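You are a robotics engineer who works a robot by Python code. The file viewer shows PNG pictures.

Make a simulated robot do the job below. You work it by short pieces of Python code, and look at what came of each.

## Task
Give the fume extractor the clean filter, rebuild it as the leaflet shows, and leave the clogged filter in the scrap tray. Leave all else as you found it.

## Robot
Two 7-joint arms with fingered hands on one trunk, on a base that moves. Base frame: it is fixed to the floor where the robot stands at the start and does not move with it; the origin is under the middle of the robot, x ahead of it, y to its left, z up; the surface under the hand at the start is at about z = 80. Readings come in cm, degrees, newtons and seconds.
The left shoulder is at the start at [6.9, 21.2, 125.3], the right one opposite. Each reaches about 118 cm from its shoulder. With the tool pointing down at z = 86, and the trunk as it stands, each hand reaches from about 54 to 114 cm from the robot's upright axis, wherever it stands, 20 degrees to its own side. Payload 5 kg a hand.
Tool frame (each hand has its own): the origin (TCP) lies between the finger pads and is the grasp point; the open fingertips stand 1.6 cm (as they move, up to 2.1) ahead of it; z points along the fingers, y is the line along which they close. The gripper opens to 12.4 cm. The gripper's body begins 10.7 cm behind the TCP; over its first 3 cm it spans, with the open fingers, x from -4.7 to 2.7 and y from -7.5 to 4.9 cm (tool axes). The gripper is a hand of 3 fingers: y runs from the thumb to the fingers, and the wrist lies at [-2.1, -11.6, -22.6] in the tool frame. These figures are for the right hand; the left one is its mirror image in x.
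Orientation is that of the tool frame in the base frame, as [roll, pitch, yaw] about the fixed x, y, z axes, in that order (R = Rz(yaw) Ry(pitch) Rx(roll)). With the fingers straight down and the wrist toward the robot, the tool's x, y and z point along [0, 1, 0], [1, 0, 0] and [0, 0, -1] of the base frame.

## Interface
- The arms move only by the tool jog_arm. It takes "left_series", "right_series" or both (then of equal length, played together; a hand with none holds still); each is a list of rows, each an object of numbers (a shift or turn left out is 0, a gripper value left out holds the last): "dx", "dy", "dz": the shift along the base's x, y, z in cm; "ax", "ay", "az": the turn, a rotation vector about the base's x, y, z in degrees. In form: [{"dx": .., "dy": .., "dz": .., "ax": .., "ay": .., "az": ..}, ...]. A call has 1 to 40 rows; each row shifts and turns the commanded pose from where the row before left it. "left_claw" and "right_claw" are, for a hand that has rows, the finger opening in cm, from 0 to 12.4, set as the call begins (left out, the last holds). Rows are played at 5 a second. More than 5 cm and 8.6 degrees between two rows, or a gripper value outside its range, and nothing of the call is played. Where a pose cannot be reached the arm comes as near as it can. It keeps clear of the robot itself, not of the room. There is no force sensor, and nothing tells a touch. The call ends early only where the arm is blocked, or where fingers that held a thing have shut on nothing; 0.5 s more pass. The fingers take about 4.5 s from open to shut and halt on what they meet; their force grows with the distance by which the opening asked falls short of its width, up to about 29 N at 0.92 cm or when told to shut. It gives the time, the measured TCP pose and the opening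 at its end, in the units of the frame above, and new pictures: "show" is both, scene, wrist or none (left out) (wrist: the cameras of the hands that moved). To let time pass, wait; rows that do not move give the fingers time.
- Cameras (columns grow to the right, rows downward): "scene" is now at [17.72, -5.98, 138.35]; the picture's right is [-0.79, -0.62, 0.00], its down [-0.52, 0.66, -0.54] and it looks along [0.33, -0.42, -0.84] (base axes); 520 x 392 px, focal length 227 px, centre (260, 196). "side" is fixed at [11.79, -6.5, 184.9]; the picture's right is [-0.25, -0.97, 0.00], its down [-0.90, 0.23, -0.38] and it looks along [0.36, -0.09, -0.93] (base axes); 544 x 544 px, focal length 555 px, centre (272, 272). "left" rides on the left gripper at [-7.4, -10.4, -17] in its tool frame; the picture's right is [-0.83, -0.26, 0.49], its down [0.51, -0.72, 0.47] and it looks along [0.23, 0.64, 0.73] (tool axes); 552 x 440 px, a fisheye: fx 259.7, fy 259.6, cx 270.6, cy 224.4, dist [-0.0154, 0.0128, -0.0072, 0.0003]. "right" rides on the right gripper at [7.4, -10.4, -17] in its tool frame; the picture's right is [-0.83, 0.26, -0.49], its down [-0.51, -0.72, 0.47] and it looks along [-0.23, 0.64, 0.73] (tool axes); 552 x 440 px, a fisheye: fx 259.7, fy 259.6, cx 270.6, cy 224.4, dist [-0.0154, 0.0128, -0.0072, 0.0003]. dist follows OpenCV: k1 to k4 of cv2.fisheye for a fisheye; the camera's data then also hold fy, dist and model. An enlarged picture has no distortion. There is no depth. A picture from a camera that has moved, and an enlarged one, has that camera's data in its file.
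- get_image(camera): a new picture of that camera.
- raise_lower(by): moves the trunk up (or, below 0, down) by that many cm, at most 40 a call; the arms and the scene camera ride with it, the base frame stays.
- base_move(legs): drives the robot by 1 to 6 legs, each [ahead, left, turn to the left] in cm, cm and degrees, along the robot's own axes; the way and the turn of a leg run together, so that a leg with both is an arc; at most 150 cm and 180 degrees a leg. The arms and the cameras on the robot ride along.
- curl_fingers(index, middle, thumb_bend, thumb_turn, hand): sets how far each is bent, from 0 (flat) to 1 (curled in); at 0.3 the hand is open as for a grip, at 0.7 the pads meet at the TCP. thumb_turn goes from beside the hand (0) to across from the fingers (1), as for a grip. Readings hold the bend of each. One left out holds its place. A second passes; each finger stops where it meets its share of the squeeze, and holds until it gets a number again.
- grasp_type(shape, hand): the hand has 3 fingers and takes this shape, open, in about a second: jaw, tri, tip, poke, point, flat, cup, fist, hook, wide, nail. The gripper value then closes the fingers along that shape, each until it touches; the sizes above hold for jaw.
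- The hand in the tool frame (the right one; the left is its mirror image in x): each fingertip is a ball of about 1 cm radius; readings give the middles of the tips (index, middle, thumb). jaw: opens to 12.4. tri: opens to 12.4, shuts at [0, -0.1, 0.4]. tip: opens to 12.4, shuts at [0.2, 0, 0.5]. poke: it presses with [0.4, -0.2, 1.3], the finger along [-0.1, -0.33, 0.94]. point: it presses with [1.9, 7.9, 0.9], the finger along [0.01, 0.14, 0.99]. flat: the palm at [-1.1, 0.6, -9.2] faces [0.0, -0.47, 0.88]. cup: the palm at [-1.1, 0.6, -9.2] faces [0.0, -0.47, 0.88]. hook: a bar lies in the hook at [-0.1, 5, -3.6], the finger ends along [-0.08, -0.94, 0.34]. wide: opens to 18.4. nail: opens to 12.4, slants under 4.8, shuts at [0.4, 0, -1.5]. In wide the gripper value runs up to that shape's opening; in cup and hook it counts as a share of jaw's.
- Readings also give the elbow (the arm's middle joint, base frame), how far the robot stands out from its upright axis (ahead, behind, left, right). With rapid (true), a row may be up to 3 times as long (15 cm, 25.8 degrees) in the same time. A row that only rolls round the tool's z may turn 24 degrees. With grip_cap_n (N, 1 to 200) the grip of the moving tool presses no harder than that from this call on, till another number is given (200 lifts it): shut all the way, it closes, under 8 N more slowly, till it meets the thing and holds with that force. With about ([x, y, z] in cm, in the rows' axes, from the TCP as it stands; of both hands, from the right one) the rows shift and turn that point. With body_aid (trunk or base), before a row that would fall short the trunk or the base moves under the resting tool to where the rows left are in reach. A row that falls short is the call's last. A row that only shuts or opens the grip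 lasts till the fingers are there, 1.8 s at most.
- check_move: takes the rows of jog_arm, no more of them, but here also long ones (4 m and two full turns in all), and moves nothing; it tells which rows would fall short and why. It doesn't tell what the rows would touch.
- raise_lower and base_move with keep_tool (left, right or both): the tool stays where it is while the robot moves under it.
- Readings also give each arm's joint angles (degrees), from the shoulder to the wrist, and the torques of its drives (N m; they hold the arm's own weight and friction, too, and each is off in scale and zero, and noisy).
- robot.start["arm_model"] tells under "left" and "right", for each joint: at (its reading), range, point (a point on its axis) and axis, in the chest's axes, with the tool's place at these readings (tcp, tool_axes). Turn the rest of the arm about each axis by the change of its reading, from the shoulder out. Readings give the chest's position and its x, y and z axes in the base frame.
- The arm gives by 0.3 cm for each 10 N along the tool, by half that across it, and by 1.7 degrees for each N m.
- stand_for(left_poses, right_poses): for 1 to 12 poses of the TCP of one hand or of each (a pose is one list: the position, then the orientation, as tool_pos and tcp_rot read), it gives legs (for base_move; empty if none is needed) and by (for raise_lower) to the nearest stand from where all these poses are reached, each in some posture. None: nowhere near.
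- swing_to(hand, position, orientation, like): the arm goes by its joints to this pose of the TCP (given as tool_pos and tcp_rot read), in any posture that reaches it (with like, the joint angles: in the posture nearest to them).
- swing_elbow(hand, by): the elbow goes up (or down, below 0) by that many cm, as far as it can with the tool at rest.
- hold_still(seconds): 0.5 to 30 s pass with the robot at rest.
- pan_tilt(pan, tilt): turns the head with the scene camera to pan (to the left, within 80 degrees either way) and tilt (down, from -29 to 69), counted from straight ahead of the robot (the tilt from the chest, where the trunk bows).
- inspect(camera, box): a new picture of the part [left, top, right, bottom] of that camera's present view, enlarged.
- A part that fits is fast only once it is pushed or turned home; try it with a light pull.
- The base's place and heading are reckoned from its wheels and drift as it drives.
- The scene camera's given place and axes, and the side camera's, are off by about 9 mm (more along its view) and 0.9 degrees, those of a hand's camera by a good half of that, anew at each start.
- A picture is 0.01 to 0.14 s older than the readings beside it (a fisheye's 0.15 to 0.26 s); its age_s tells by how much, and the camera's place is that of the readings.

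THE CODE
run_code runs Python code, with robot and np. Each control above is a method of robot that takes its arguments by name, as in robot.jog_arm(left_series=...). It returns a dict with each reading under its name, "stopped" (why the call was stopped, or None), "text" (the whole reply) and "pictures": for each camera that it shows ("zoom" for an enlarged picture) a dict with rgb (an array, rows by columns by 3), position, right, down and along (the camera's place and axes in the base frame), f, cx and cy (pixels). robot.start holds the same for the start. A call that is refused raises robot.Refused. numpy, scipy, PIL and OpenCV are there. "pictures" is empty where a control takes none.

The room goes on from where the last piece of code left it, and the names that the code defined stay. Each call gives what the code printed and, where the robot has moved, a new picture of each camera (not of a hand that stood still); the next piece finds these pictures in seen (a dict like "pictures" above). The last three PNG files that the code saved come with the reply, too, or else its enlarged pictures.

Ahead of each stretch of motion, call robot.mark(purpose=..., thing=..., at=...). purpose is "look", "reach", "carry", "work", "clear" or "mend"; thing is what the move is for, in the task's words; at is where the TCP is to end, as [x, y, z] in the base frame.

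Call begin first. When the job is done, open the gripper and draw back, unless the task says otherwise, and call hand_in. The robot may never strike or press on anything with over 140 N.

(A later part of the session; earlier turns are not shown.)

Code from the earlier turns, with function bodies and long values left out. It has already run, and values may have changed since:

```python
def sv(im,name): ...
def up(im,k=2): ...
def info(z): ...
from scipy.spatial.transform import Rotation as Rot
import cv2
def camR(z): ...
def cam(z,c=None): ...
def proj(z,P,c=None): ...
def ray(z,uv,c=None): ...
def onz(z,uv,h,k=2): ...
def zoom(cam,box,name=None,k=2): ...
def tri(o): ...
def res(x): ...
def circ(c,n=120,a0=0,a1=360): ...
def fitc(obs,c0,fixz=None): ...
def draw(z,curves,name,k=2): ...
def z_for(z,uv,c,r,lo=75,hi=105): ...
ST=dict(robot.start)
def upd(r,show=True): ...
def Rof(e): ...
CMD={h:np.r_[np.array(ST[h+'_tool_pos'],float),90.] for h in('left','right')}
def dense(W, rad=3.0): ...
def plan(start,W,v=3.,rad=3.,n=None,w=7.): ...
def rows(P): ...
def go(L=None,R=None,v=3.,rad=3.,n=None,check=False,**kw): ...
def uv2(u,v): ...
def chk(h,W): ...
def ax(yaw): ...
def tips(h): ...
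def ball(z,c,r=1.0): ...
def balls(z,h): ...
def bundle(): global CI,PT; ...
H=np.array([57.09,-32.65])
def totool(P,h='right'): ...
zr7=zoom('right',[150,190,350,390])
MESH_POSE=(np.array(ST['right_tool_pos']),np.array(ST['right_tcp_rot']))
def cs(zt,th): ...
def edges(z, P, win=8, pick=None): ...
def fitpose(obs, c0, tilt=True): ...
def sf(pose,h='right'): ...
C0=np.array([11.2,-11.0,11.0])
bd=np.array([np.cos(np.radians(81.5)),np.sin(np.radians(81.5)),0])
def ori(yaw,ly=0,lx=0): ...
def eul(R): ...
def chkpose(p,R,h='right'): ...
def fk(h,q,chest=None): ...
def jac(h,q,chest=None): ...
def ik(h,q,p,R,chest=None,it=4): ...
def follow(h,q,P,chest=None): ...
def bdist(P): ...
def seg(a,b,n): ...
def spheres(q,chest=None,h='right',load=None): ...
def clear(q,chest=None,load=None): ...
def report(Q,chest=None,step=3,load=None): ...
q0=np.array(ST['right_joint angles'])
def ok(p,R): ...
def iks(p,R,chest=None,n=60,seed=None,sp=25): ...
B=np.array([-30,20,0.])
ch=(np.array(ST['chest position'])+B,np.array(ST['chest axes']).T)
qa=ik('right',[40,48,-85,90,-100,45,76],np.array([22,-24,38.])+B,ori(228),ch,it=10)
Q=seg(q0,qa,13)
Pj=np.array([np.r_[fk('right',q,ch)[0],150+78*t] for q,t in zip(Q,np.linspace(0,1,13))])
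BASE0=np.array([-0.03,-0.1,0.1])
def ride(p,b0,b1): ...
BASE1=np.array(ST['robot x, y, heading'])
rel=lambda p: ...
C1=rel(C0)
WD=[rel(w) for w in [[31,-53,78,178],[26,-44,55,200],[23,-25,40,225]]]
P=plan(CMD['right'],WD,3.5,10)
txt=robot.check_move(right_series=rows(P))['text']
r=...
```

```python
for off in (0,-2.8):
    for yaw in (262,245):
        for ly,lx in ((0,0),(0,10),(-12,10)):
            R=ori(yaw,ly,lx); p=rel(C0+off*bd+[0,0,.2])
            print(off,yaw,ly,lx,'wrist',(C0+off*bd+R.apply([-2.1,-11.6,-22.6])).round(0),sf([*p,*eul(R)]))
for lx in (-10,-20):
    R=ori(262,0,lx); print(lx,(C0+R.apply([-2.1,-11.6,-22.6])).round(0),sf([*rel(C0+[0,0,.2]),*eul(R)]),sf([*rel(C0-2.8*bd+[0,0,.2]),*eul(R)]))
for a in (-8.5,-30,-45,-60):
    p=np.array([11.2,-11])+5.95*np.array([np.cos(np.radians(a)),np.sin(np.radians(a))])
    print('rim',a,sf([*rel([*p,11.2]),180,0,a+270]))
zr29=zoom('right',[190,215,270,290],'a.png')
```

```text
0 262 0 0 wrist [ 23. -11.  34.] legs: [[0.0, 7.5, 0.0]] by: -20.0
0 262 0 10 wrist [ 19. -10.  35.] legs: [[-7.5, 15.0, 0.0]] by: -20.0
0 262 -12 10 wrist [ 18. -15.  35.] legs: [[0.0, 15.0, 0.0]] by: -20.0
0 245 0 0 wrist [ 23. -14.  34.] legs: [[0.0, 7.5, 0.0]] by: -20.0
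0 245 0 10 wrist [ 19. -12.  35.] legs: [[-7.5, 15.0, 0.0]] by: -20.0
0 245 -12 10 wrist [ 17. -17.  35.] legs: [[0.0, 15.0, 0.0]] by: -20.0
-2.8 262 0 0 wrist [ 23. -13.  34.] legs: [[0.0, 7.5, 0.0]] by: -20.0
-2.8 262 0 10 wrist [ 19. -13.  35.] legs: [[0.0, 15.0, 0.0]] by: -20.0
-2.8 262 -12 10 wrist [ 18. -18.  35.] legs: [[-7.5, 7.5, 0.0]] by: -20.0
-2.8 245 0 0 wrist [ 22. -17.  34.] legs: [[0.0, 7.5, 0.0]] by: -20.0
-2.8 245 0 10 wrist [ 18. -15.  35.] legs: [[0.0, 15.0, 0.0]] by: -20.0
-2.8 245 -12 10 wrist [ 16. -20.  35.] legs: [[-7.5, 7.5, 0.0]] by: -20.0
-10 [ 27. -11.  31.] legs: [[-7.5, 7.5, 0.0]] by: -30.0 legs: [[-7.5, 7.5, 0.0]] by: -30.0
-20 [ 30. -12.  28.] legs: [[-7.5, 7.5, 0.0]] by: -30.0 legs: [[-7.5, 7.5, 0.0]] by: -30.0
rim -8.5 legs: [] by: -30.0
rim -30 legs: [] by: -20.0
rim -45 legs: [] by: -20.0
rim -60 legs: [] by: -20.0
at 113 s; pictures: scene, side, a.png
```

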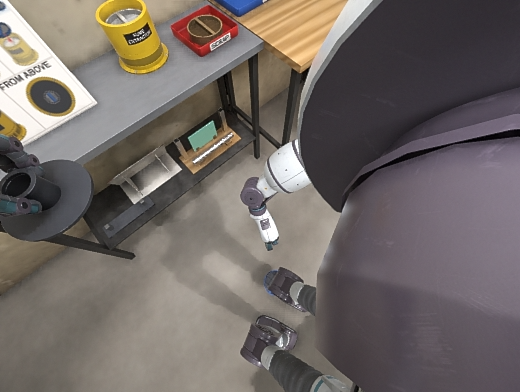

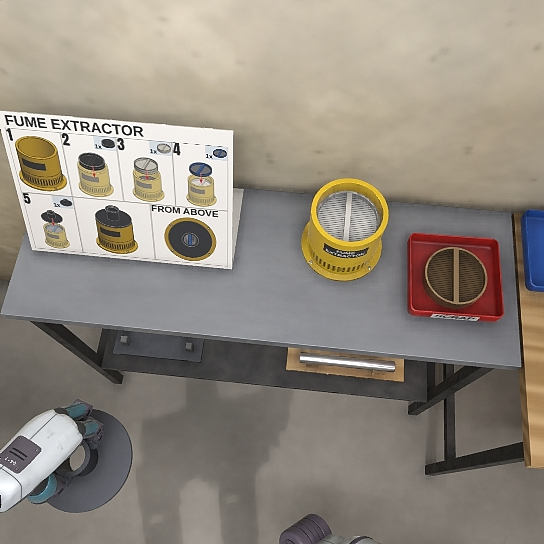

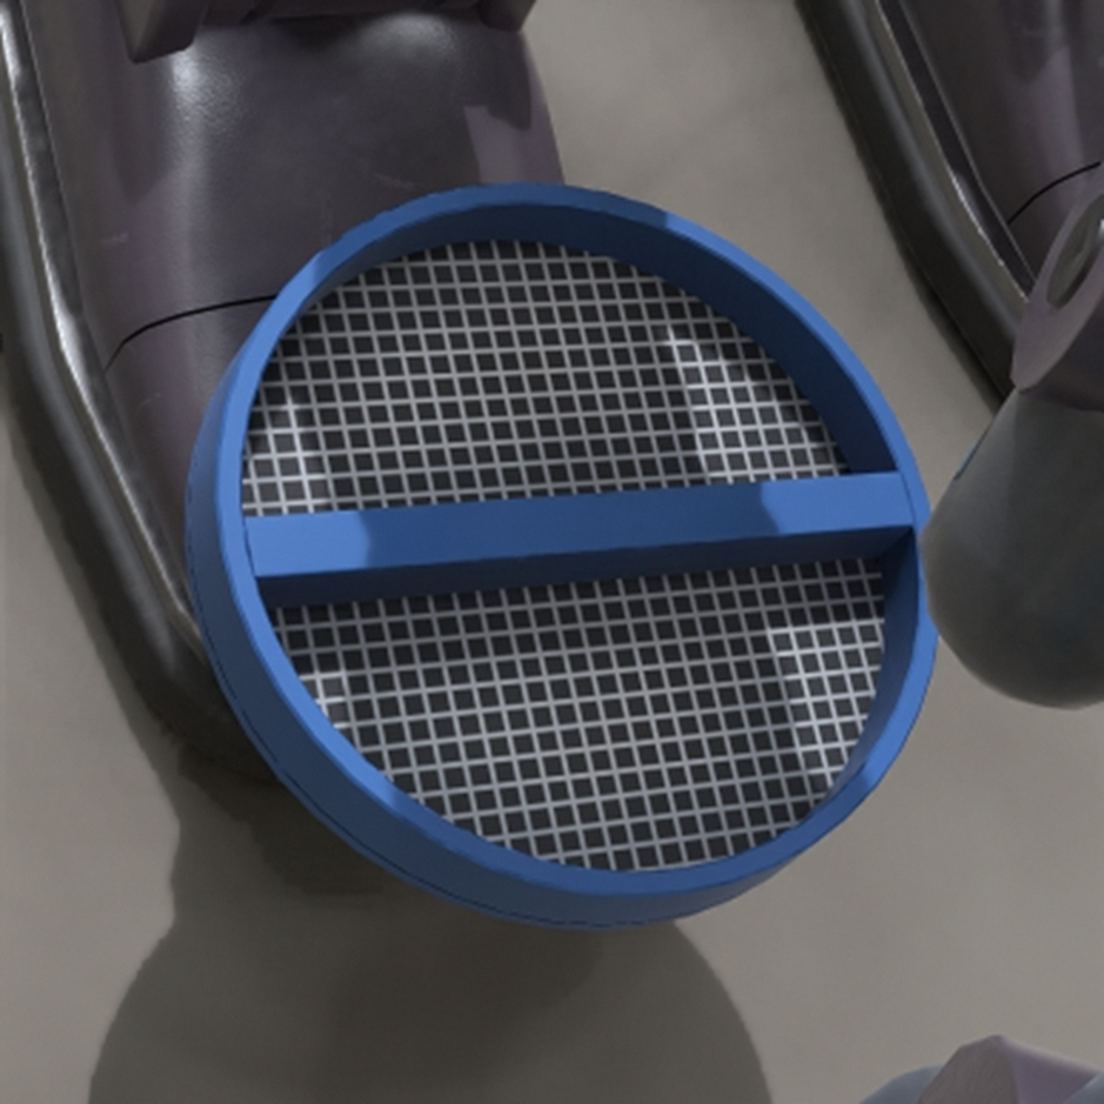

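```python
r=upd(robot.raise_lower(by=-20)); print(r['text'][:150]); print(ST['chest axes'],ST['trunk travel left (down, up)'])
```

```text
t 115.8 stopped None
  left [24.38, 18.82, 84.02] [-179.8, 0.1, 50.3] w 3.8 tips [[-0.85, 2.74, 0.5], [1.47, 2.83, 0.51], [0.01, -3.13, 0.3]] 
    q [109.8, 41.4, -70.4, 140.0, -122.8, 83.1, -126.2] tau [38.57, -0.13, 14.02, 5.22, -0.29, -0.72, 0.52] elbow [17.28, 70.5, 95.28]
  right [-6.18, -4.64, 19.75] [179.7, 0.0, -134.5] w 2.38 tips [[0.74, 2.19, 0.5], [-1.55, 2.2, 0.48], [0.1, -2.32, 0.37]] 
    q [29.1, 46.8, -49.0, 93.8, -109.9, 62.1, 65.5] tau [6.12, 17.84, 7.42, 8.76, 1.21, 0.69, 0.17] elbow [-21.46, -33.78, 71.09]
  chest [-20.48, 20.38, 106.96] base [-29.06, 20.0, 0.5]
time: 115.8
left_tool_pos: [24.38, 18.82, 84.02]
left_tcp_rot: [-179.8, 0.1, 50.3]
left_width: 3.8
left_shape: jaw
left_bend: [0.58, 0.58, 0.57, 1.0]

[[0.793, 0.004, -0.6092], [-0.0051, 1.0, -0.0001], [0.6092, 0.0032, 0.793]] [-24.7, 31.7]
at 116 s; pictures: scene, right, left, side
```

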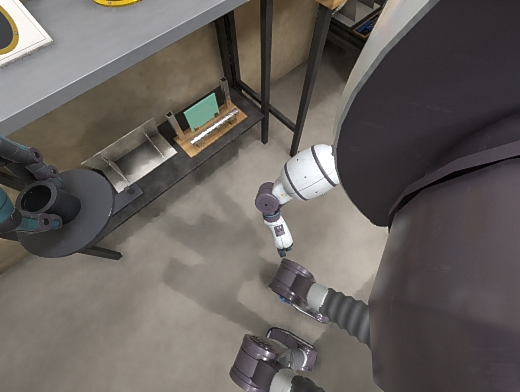

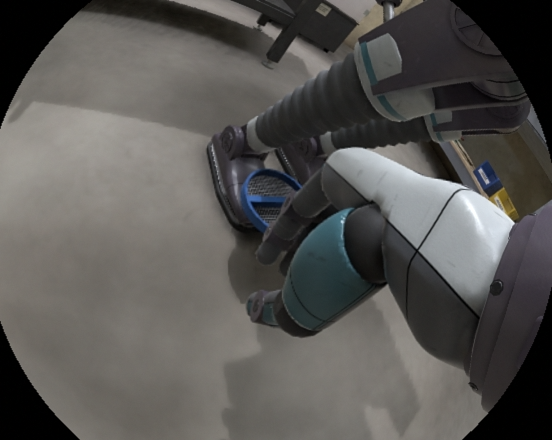

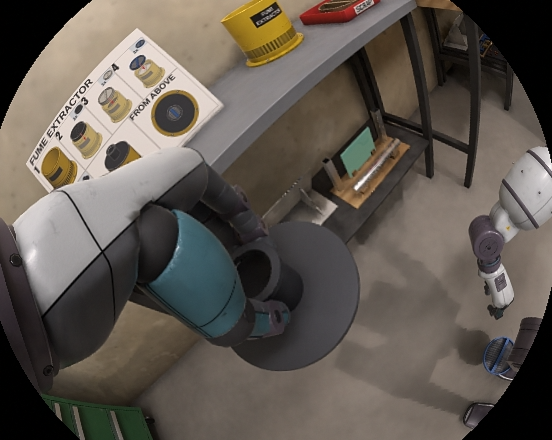

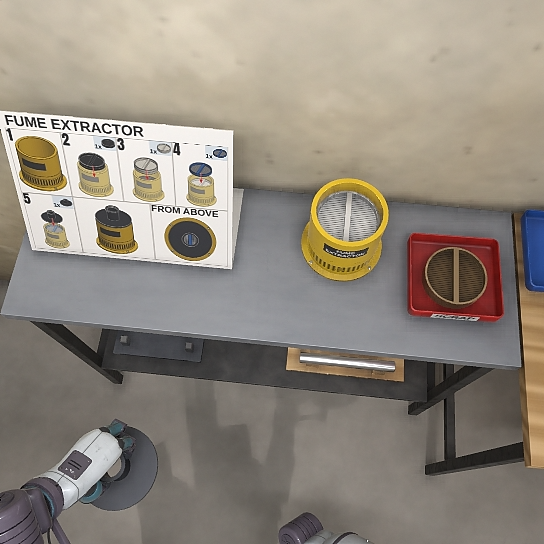

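```python
for h in CMD: CMD[h][2]-=20
o=[(zr29,[(213,490),(515,182),(630,894),(312,258),(670,212),(880,778),(378,795),(933,535)],6.12,0),(zr29,[(244,517),(255,578),(898,473),(913,524),(520,203),(625,872)],5.73,0)]
c,t,e=fitpose(o,C1,False); print(c,t,e,C1)
q=[onz(zr29,uv,c[2]) for uv in [(898,473),(913,524),(244,517),(255,578)]]; d=(q[0]+q[1]-q[2]-q[3]); BD=np.degrees(np.arctan2(d[1],d[0])); print('bar dir',BD,np.mean(q,0))
C2=np.array(c)
def tryW(W,v=2,rad=2): 
    return robot.check_move(right_series=rows(plan(CMD['right'],W,v,rad)))['text'].split('\n')[0][:170]
bdv=np.array([np.cos(np.radians(BD)),np.sin(np.radians(BD))])
for off in (0,-2.8):
    for dy in (0,-15):
        p=C2[:2]+off*bdv; print('bar',off,dy,tryW([[*p,13.5,BD+180+dy],[*p,11.2,BD+180+dy]]))
for a in (-30,-45,-55):
    p=C2[:2]+5.9*np.array([np.cos(np.radians(a)),np.sin(np.radians(a))]); print('rim',a,tryW([[*p,14,a+270],[*p,11.0,a+270]]))
zr30=zoom('right',[200,90,380,250]); draw(zr30,[circ([*C2,6.12])],'a.png')
```

```text
[-18.23   9.36  10.78] [-0.  0.] 0.026 [-17.74417793   9.17866518  11.        ]
bar dir 81.39889741960829 [-18.2180466    9.36338011  10.78      ]
bar 0 0 right hand would fall short: row 9, 10, 11, 12, 13 (row 9: the arm would meet the robot's body; short by 1.4 cm and 2.0 degrees; no clear posture reaches the last pose fr
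bar 0 -15 right hand would fall short: row 9, 10, 11, 12 (row 9: the arm would meet the robot's body; short by 1.2 cm and 1.0 degrees; no clear posture reaches the last pose from h
bar -2.8 0 right hand would fall short: row 9, 10, 11, 12 (row 9: the arm would meet the robot's body; short by 1.2 cm and 2.0 degrees; no clear posture reaches the last pose from h
bar -2.8 -15 right hand would fall short: row 9, 10, 11, 12 (row 9: the arm would meet the robot's body; short by 1.2 cm and 1.0 degrees; no clear posture reaches the last pose from h
rim -30 every row is in reach
rim -45 every row is in reach
rim -55 every row is in reach
at 116 s; pictures: scene, side, a.png
```

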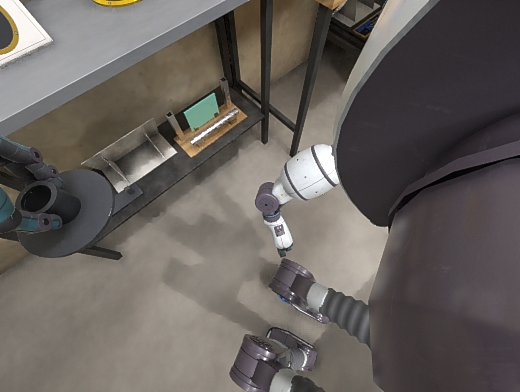

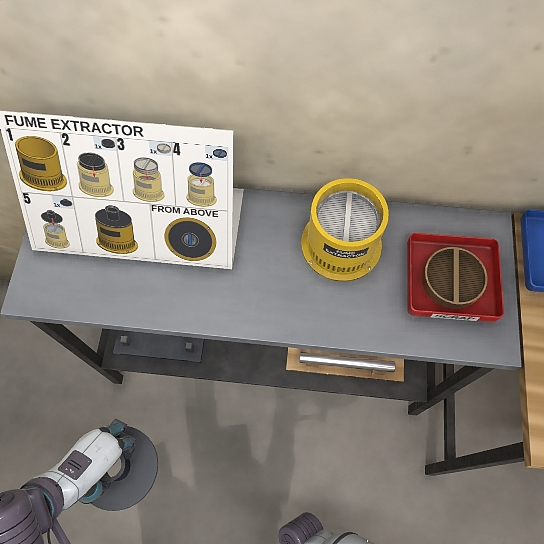

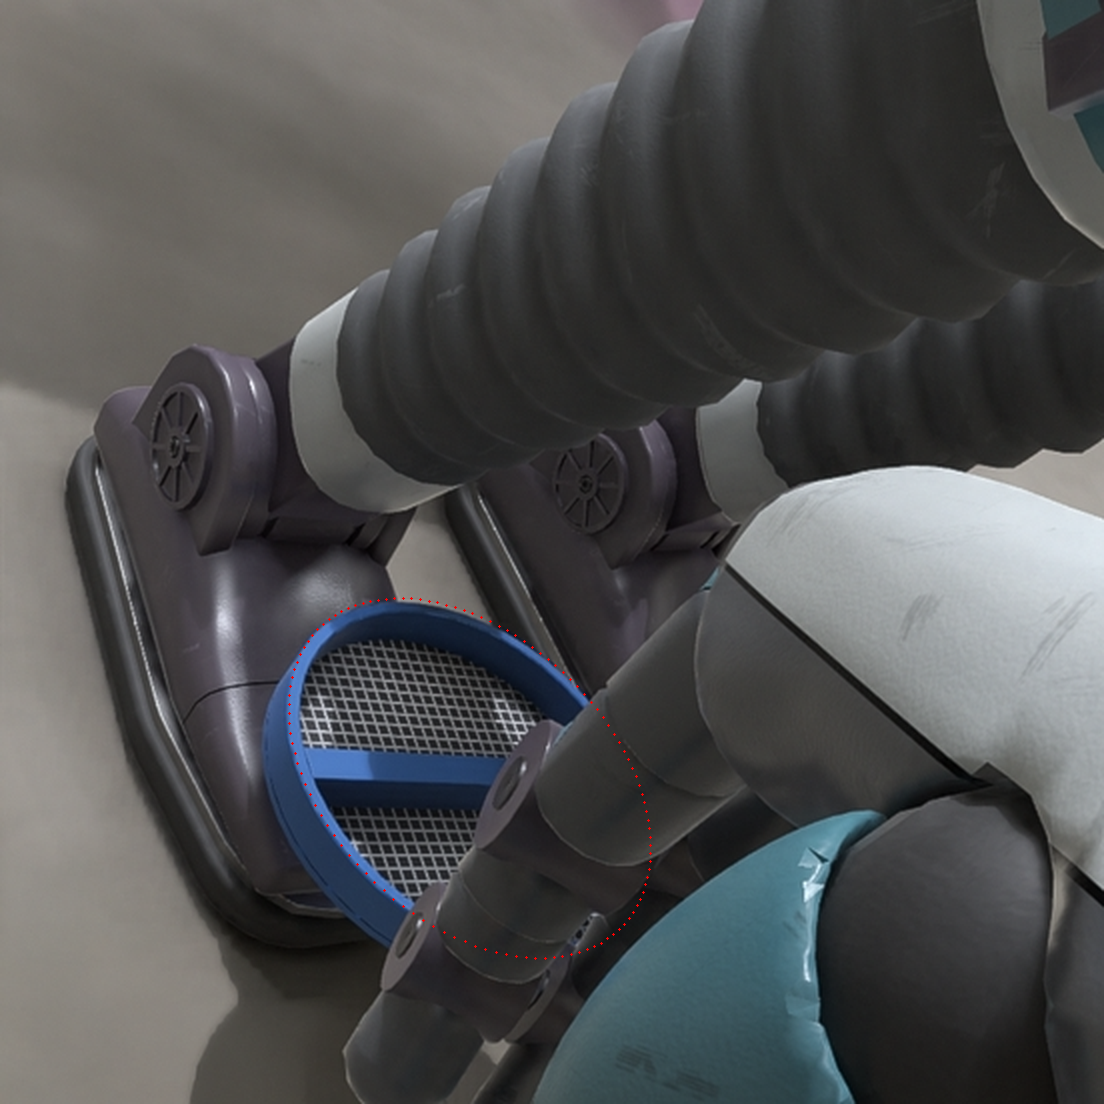

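```python
AR=-42; er=np.array([np.cos(np.radians(AR)),np.sin(np.radians(AR))]); GP=C2[:2]+5.75*er
r=go(R=[[*(GP+1.5*er),15.5,AR+270],[*GP,13.3,AR+270]],v=2.2,rad=3,right_claw=2.4)
upd(robot.hold_still(seconds=0.5),False)
zr31=zoom('right',[190,160,370,350]); draw(zr31,[circ([*C2,6.12]),balls(zr31,'right')],'a.png')
print('tip radii',[round(float(np.linalg.norm(t[:2]-C2[:2])),2) for t in tips('right')])
zl31=zoom('left',[470,320,530,385],'b.png')
```

```text
t 118.2 stopped None
  left [24.57, 18.56, 83.99] [-179.8, 0.1, 50.3] w 3.8 tips [[-0.85, 2.74, 0.5], [1.47, 2.83, 0.51], [0.01, -3.13, 0.3]] 
    q [109.8, 41.4, -70.5, 140.0, -122.8, 83.1, -126.2] tau [38.62, 0.62, 14.11, 5.92, -0.25, -0.6, 0.57] elbow [17.28, 70.5, 95.28]
  right [-14.35, 5.48, 13.0] [179.8, -0.1, -132.1] w 2.38 tips [[0.74, 2.19, 0.5], [-1.55, 2.2, 0.48], [0.1, -2.32, 0.37]] 
    q [26.9, 35.6, -54.9, 86.7, -121.2, 57.2, 68.4] tau [1.75, 11.3, 3.08, 9.77, 1.17, 0.74, 0.16] elbow [-24.13, -26.32, 65.69]
  chest [-20.43, 20.37, 106.95] base [-29.05, 20.0, 0.5]
tip radii [3.45, 3.54, 7.82]
at 119 s; pictures: scene, right, side, a.png, b.png
```

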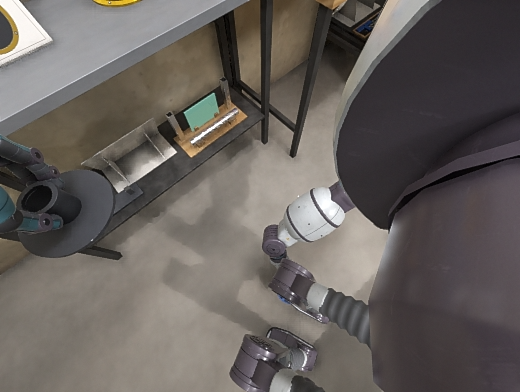

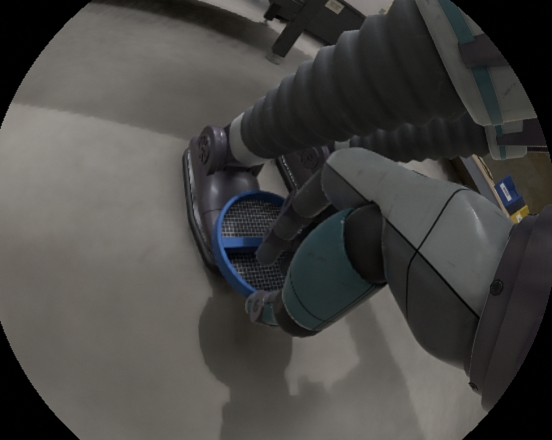

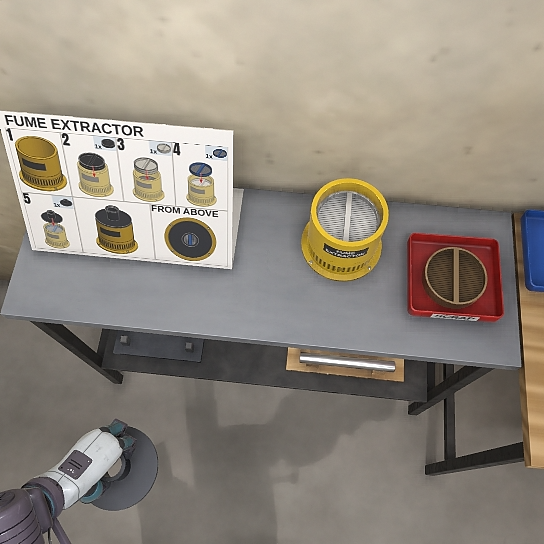

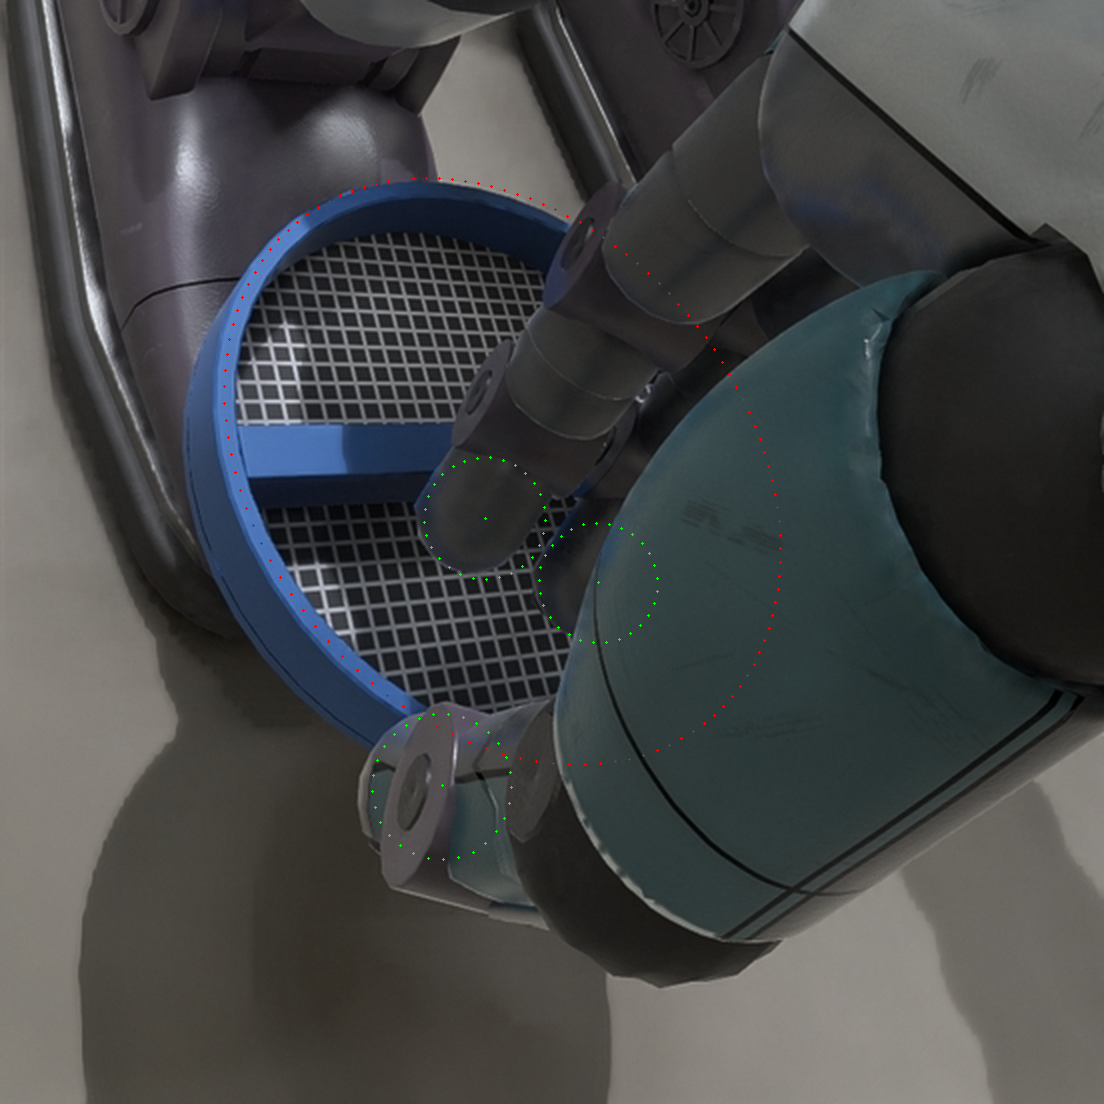

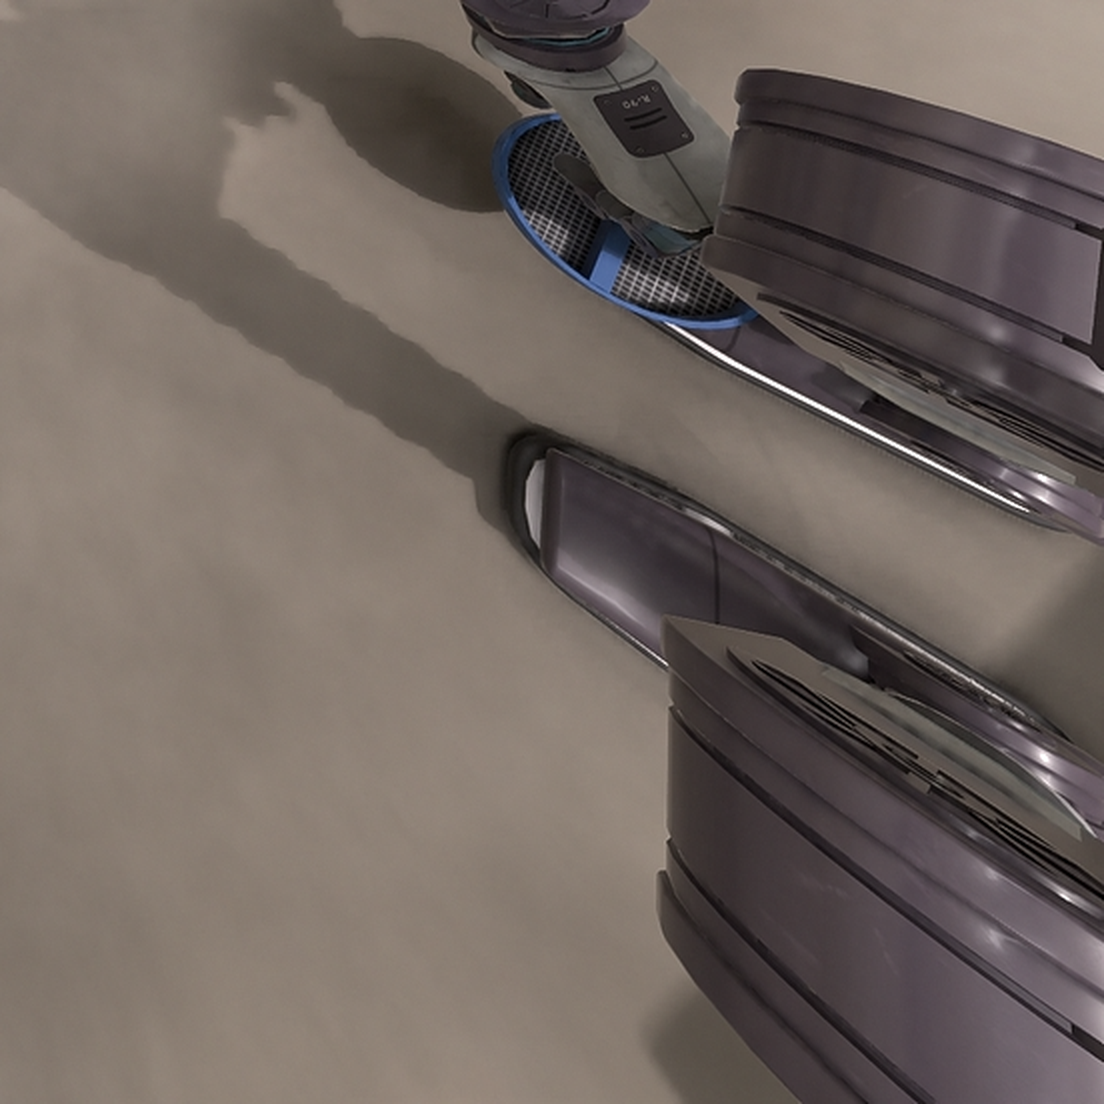

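```python
o=[(zr31,[(212,420),(425,181),(300,217),(560,222)],6.12,0),(zr31,[(236,427),(248,478),(430,197),(410,697),(307,230)],5.73,0),(zr31,[(420,232)],5.73,-1.38)]
c,t,e=fitpose(o,C2,False); print(c,t,e,'tool',totool(c).round(2))
# same fit for the proven bar grip, for reference
o=[(zr7,[(417,253),(393,297),(600,149),(690,779)],5.73,0),(zr7,[(590,178)],5.73,-1.38)]
c7,t,e=fitpose(o,[*H,93.5],False); print(c7,e,'tool',Rof(MESH_POSE[1]).inv().apply(c7-MESH_POSE[0]).round(2))
print(CMD['right'],ST['right_tool_pos'])
```

```text
[-18.33   9.25  10.53] [0. 0.] 0.033 tool [-0.12  5.49  2.52]
[ 57.1  -32.86  93.29] 0.019 tool [-0.15 -0.27  0.31]
[-13.95691725   5.51249901  13.3        228.        ] [-14.33, 5.48, 13.03]
at 119 s; pictures: none, as the robot has not moved
```

```python
GP2=GP+0.1*er
r=go(R=[[*GP2,11.0,AR+270]],v=1.0)
if not r['stopped']:
    r=upd(robot.jog_arm(right_series=[{}],right_claw=0.0,grip_cap_n=20))
    zr32=zoom('right',[190,160,370,350],'a.png')
    r=go(R=[[*(GP2+0.5*er),12.5,AR+270],[*(GP2+2.5*er),13.5,AR+270]],v=1.0,rad=1)
    upd(robot.hold_still(seconds=0.5))
    zr33=zoom('right',[190,160,370,350]); sv(up((zr32['rgb']*0.5+zr33['rgb']*0.5).astype(np.uint8)),'b.png')
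```

```text
t 119.7 stopped None
  left [24.57, 18.56, 83.99] [-179.8, 0.1, 50.3] w 3.8 tips [[-0.85, 2.74, 0.5], [1.47, 2.83, 0.51], [0.01, -3.13, 0.3]] 
    q [109.8, 41.4, -70.5, 140.0, -122.8, 83.1, -126.2] tau [38.21, -0.35, 13.87, 5.14, -0.12, -0.74, 0.58] elbow [17.28, 70.5, 95.28]
  right [-14.25, 5.44, 11.17] [179.8, -0.1, -132.1] w 2.38 tips [[0.74, 2.19, 0.5], [-1.55, 2.2, 0.48], [0.1, -2.32, 0.37]] 
    q [27.5, 34.0, -55.1, 83.0, -120.5, 56.3, 66.1] tau [2.73, 9.84, 3.01, 8.74, 1.1, 0.76, 0.16] elbow [-23.79, -25.33, 64.83]
  chest [-20.43, 20.37, 106.95] base [-29.05, 20.0, 0.5]
t 121.0 stopped None
  left [24.56, 18.56, 83.98] [-179.8, 0.2, 50.3] w 3.72 tips [[-0.94, 2.67, 0.44], [1.47, 2.83, 0.51], [0.01, -3.28, 0.43]] 
    q [109.8, 41.4, -70.5, 140.0, -122.8, 83.1, -126.2] tau [38.2, 1.18, 14.39, 5.12, -0.16, -0.6, 0.49] elbow [17.28, 70.5, 95.28]
  right [-14.12, 5.46, 11.03] [179.9, 0.0, -132.2] w 0.13 tips [[0.78, 0.45, 0.48], [-1.45, 0.72, 0.38], [0.02, -1.4, 0.28]] 
    q [27.6, 34.0, -55.0, 83.0, -120.5, 56.3, 66.1] tau [-1.28, 9.3, -0.69, 9.01, 1.65, 1.35, 0.3] elbow [-23.83, -25.06, 65.19]
  chest [-20.44, 20.37, 106.96] base [-29.05, 20.0, 0.5]
t 122.7 stopped None
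  left [24.57, 18.57, 83.98] [-179.8, 0.1, 50.3] w 3.73 tips [[-0.8, 2.8, 0.54], [1.47, 2.83, 0.51], [0.03, -3.06, 0.31]] 
    q [109.8, 41.4, -70.5, 140.0, -122.8, 83.1, -126.2] tau [39.14, 0.76, 13.29, 4.92, -0.24, -0.61, 0.43] elbow [17.28, 70.5, 95.28]
  right [-12.55, 3.77, 13.72] [179.8, -0.1, -132.1] w 0.06 tips [[0.88, 0.52, 0.41], [-1.6, 0.8, 0.46], [0.08, -1.16, 0.29]] 
    q [27.7, 37.1, -54.0, 87.4, -119.4, 58.4, 67.4] tau [3.38, 12.31, 4.28, 9.33, 1.23, 0.75, 0.18] elbow [-23.37, -27.64, 66.3]
  chest [-20.43, 20.37, 106.95] base [-29.05, 20.0, 0.5]
t 123.2 stopped None
  left [24.57, 18.56, 83.98] [-179.8, 0.1, 50.3] w 3.73 tips [[-0.8, 2.8, 0.54], [1.47, 2.83, 0.51], [0.03, -3.06, 0.31]] 
    q [109.8, 41.4, -70.5, 140.0, -122.8, 83.1, -126.2] tau [38.25, -0.16, 14.13, 6.17, -0.21, -0.6, 0.4] elbow [17.28, 70.5, 95.28]
  right [-12.53, 3.86, 13.72] [179.8, -0.1, -132.1] w 0.1 tips [[0.88, 0.52, 0.41], [-1.44, 0.78, 0.35], [0.08, -1.16, 0.29]] 
    q [27.7, 37.1, -54.0, 87.4, -119.4, 58.4, 67.4] tau [3.19, 11.59, 3.59, 9.52, 1.19, 0.82, 0.22] elbow [-23.37, -27.64, 66.3]
  chest [-20.43, 20.37, 106.95] base [-29.05, 20.0, 0.5]
at 123 s; pictures: scene, right, side, a.png, b.png
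```

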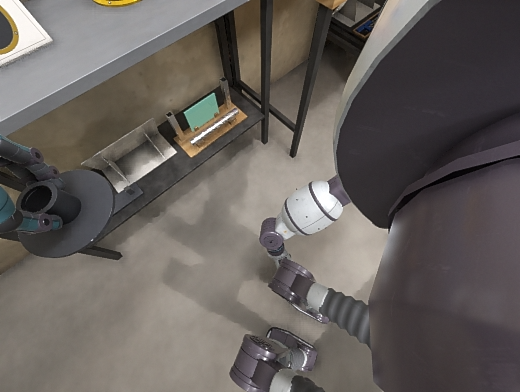

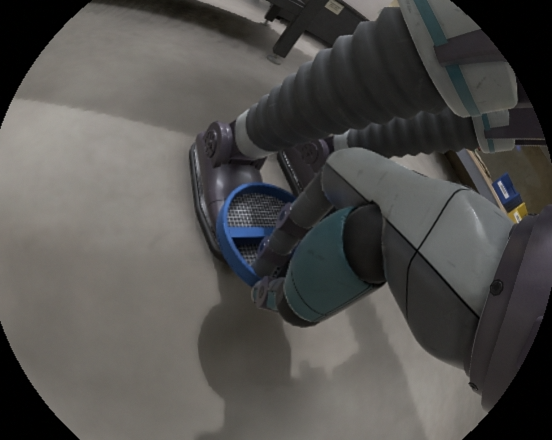

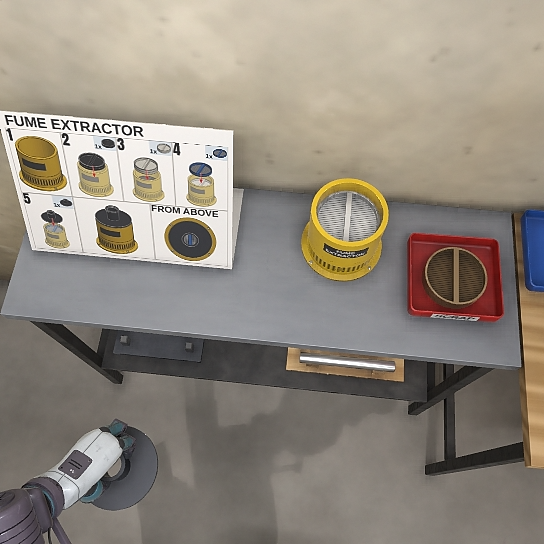

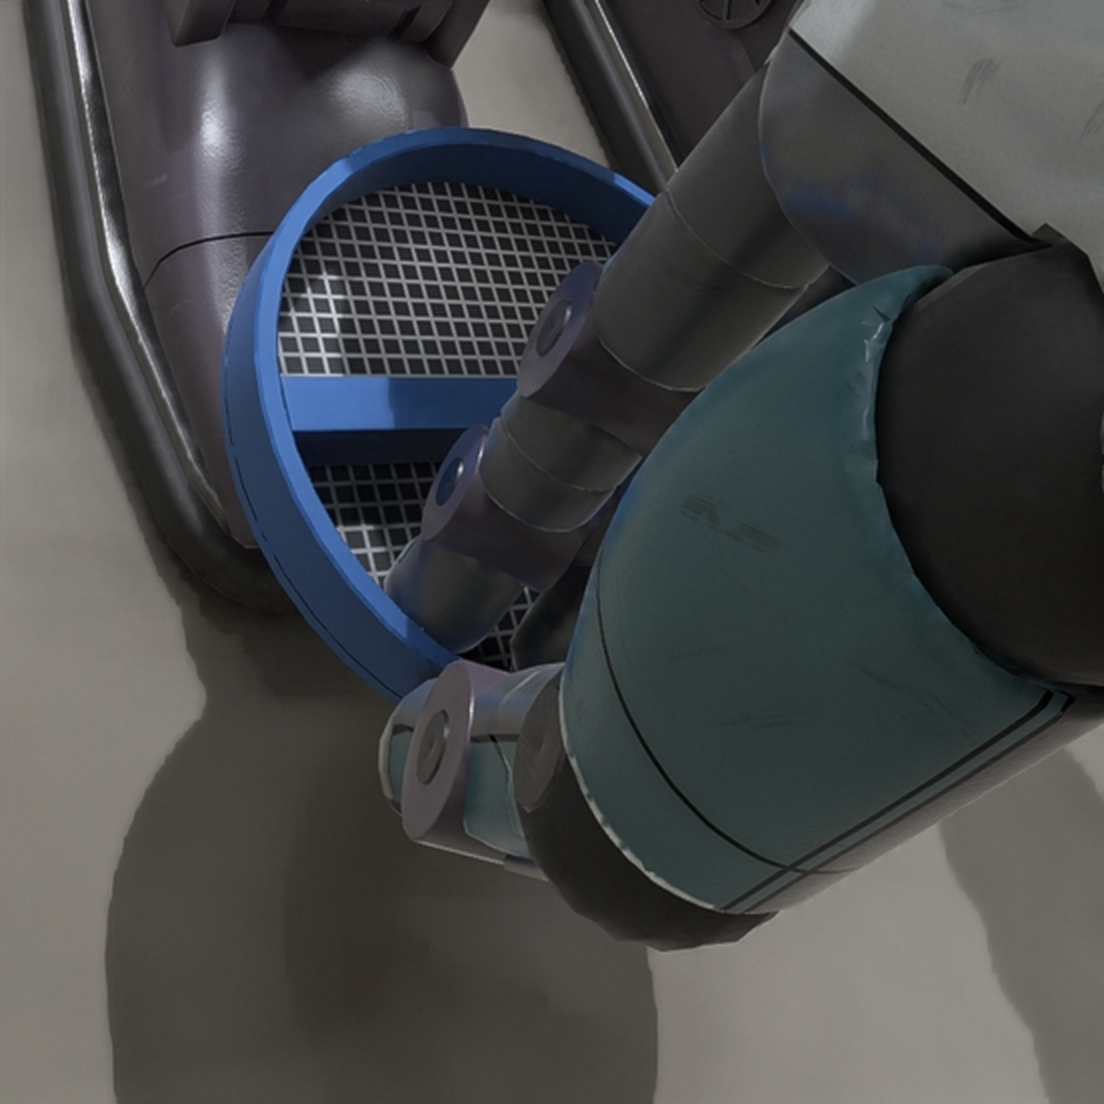

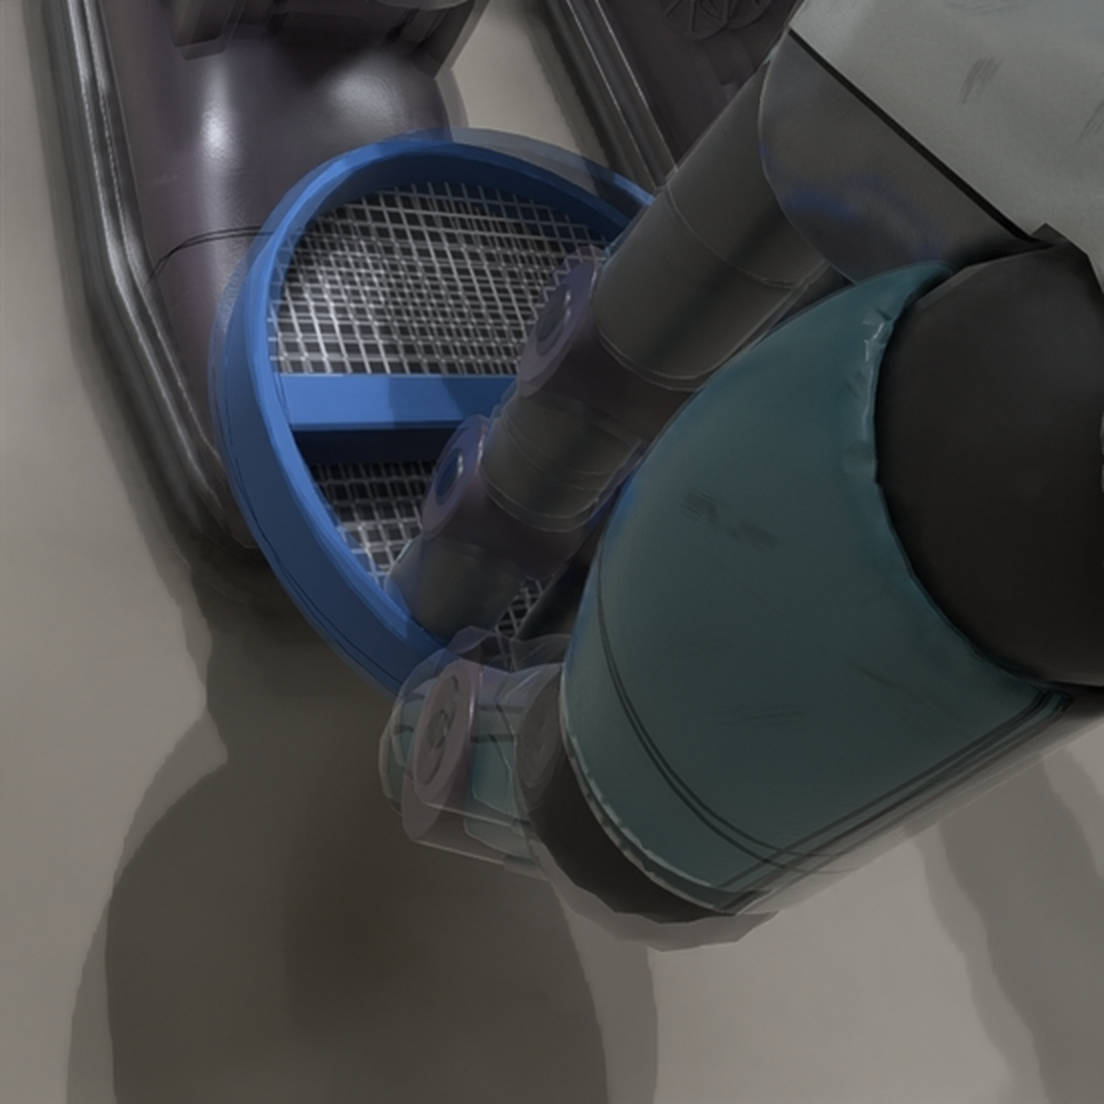

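```python
upd(robot.hold_still(seconds=2.0))
zr34=zoom('right',[190,160,370,350],'a.png'); sv(up((zr34['rgb']*0.5+zr33['rgb']*0.5).astype(np.uint8)),'b.png')
def shift(a,b,box):
    l,t,r_,b_=box; g=lambda z:cv2.cvtColor(z['rgb'][t:b_,l:r_],cv2.COLOR_RGB2GRAY).astype(np.float32)
    return cv2.phaseCorrelate(g(a),g(b),cv2.createHanningWindow((r_-l,b_-t),cv2.CV_32F))
print(shift(zr33,zr34,(120,60,270,230)))
```

```text
t 125.2 stopped None
  left [24.57, 18.56, 83.98] [-179.8, 0.1, 50.3] w 3.75 tips [[-0.8, 2.8, 0.54], [1.47, 2.83, 0.51], [-0.09, -3.07, 0.43]] 
    q [109.8, 41.4, -70.5, 140.0, -122.8, 83.1, -126.2] tau [37.84, 0.2, 13.33, 5.67, -0.24, -0.58, 0.44] elbow [17.28, 70.5, 95.28]
  right [-12.53, 3.87, 13.71] [179.8, -0.1, -132.1] w 0.1 tips [[0.88, 0.52, 0.41], [-1.44, 0.78, 0.35], [0.08, -1.16, 0.29]] 
    q [27.7, 37.1, -54.0, 87.4, -119.4, 58.4, 67.4] tau [3.14, 12.09, 3.51, 9.49, 1.18, 0.79, 0.21] elbow [-23.37, -27.64, 66.3]
  chest [-20.43, 20.37, 106.95] base [-29.05, 20.0, 0.5]
((0.007481279108958461, 0.021241513919520116), 0.9612988091574775)
at 125 s; pictures: scene, side, a.png, b.png
```

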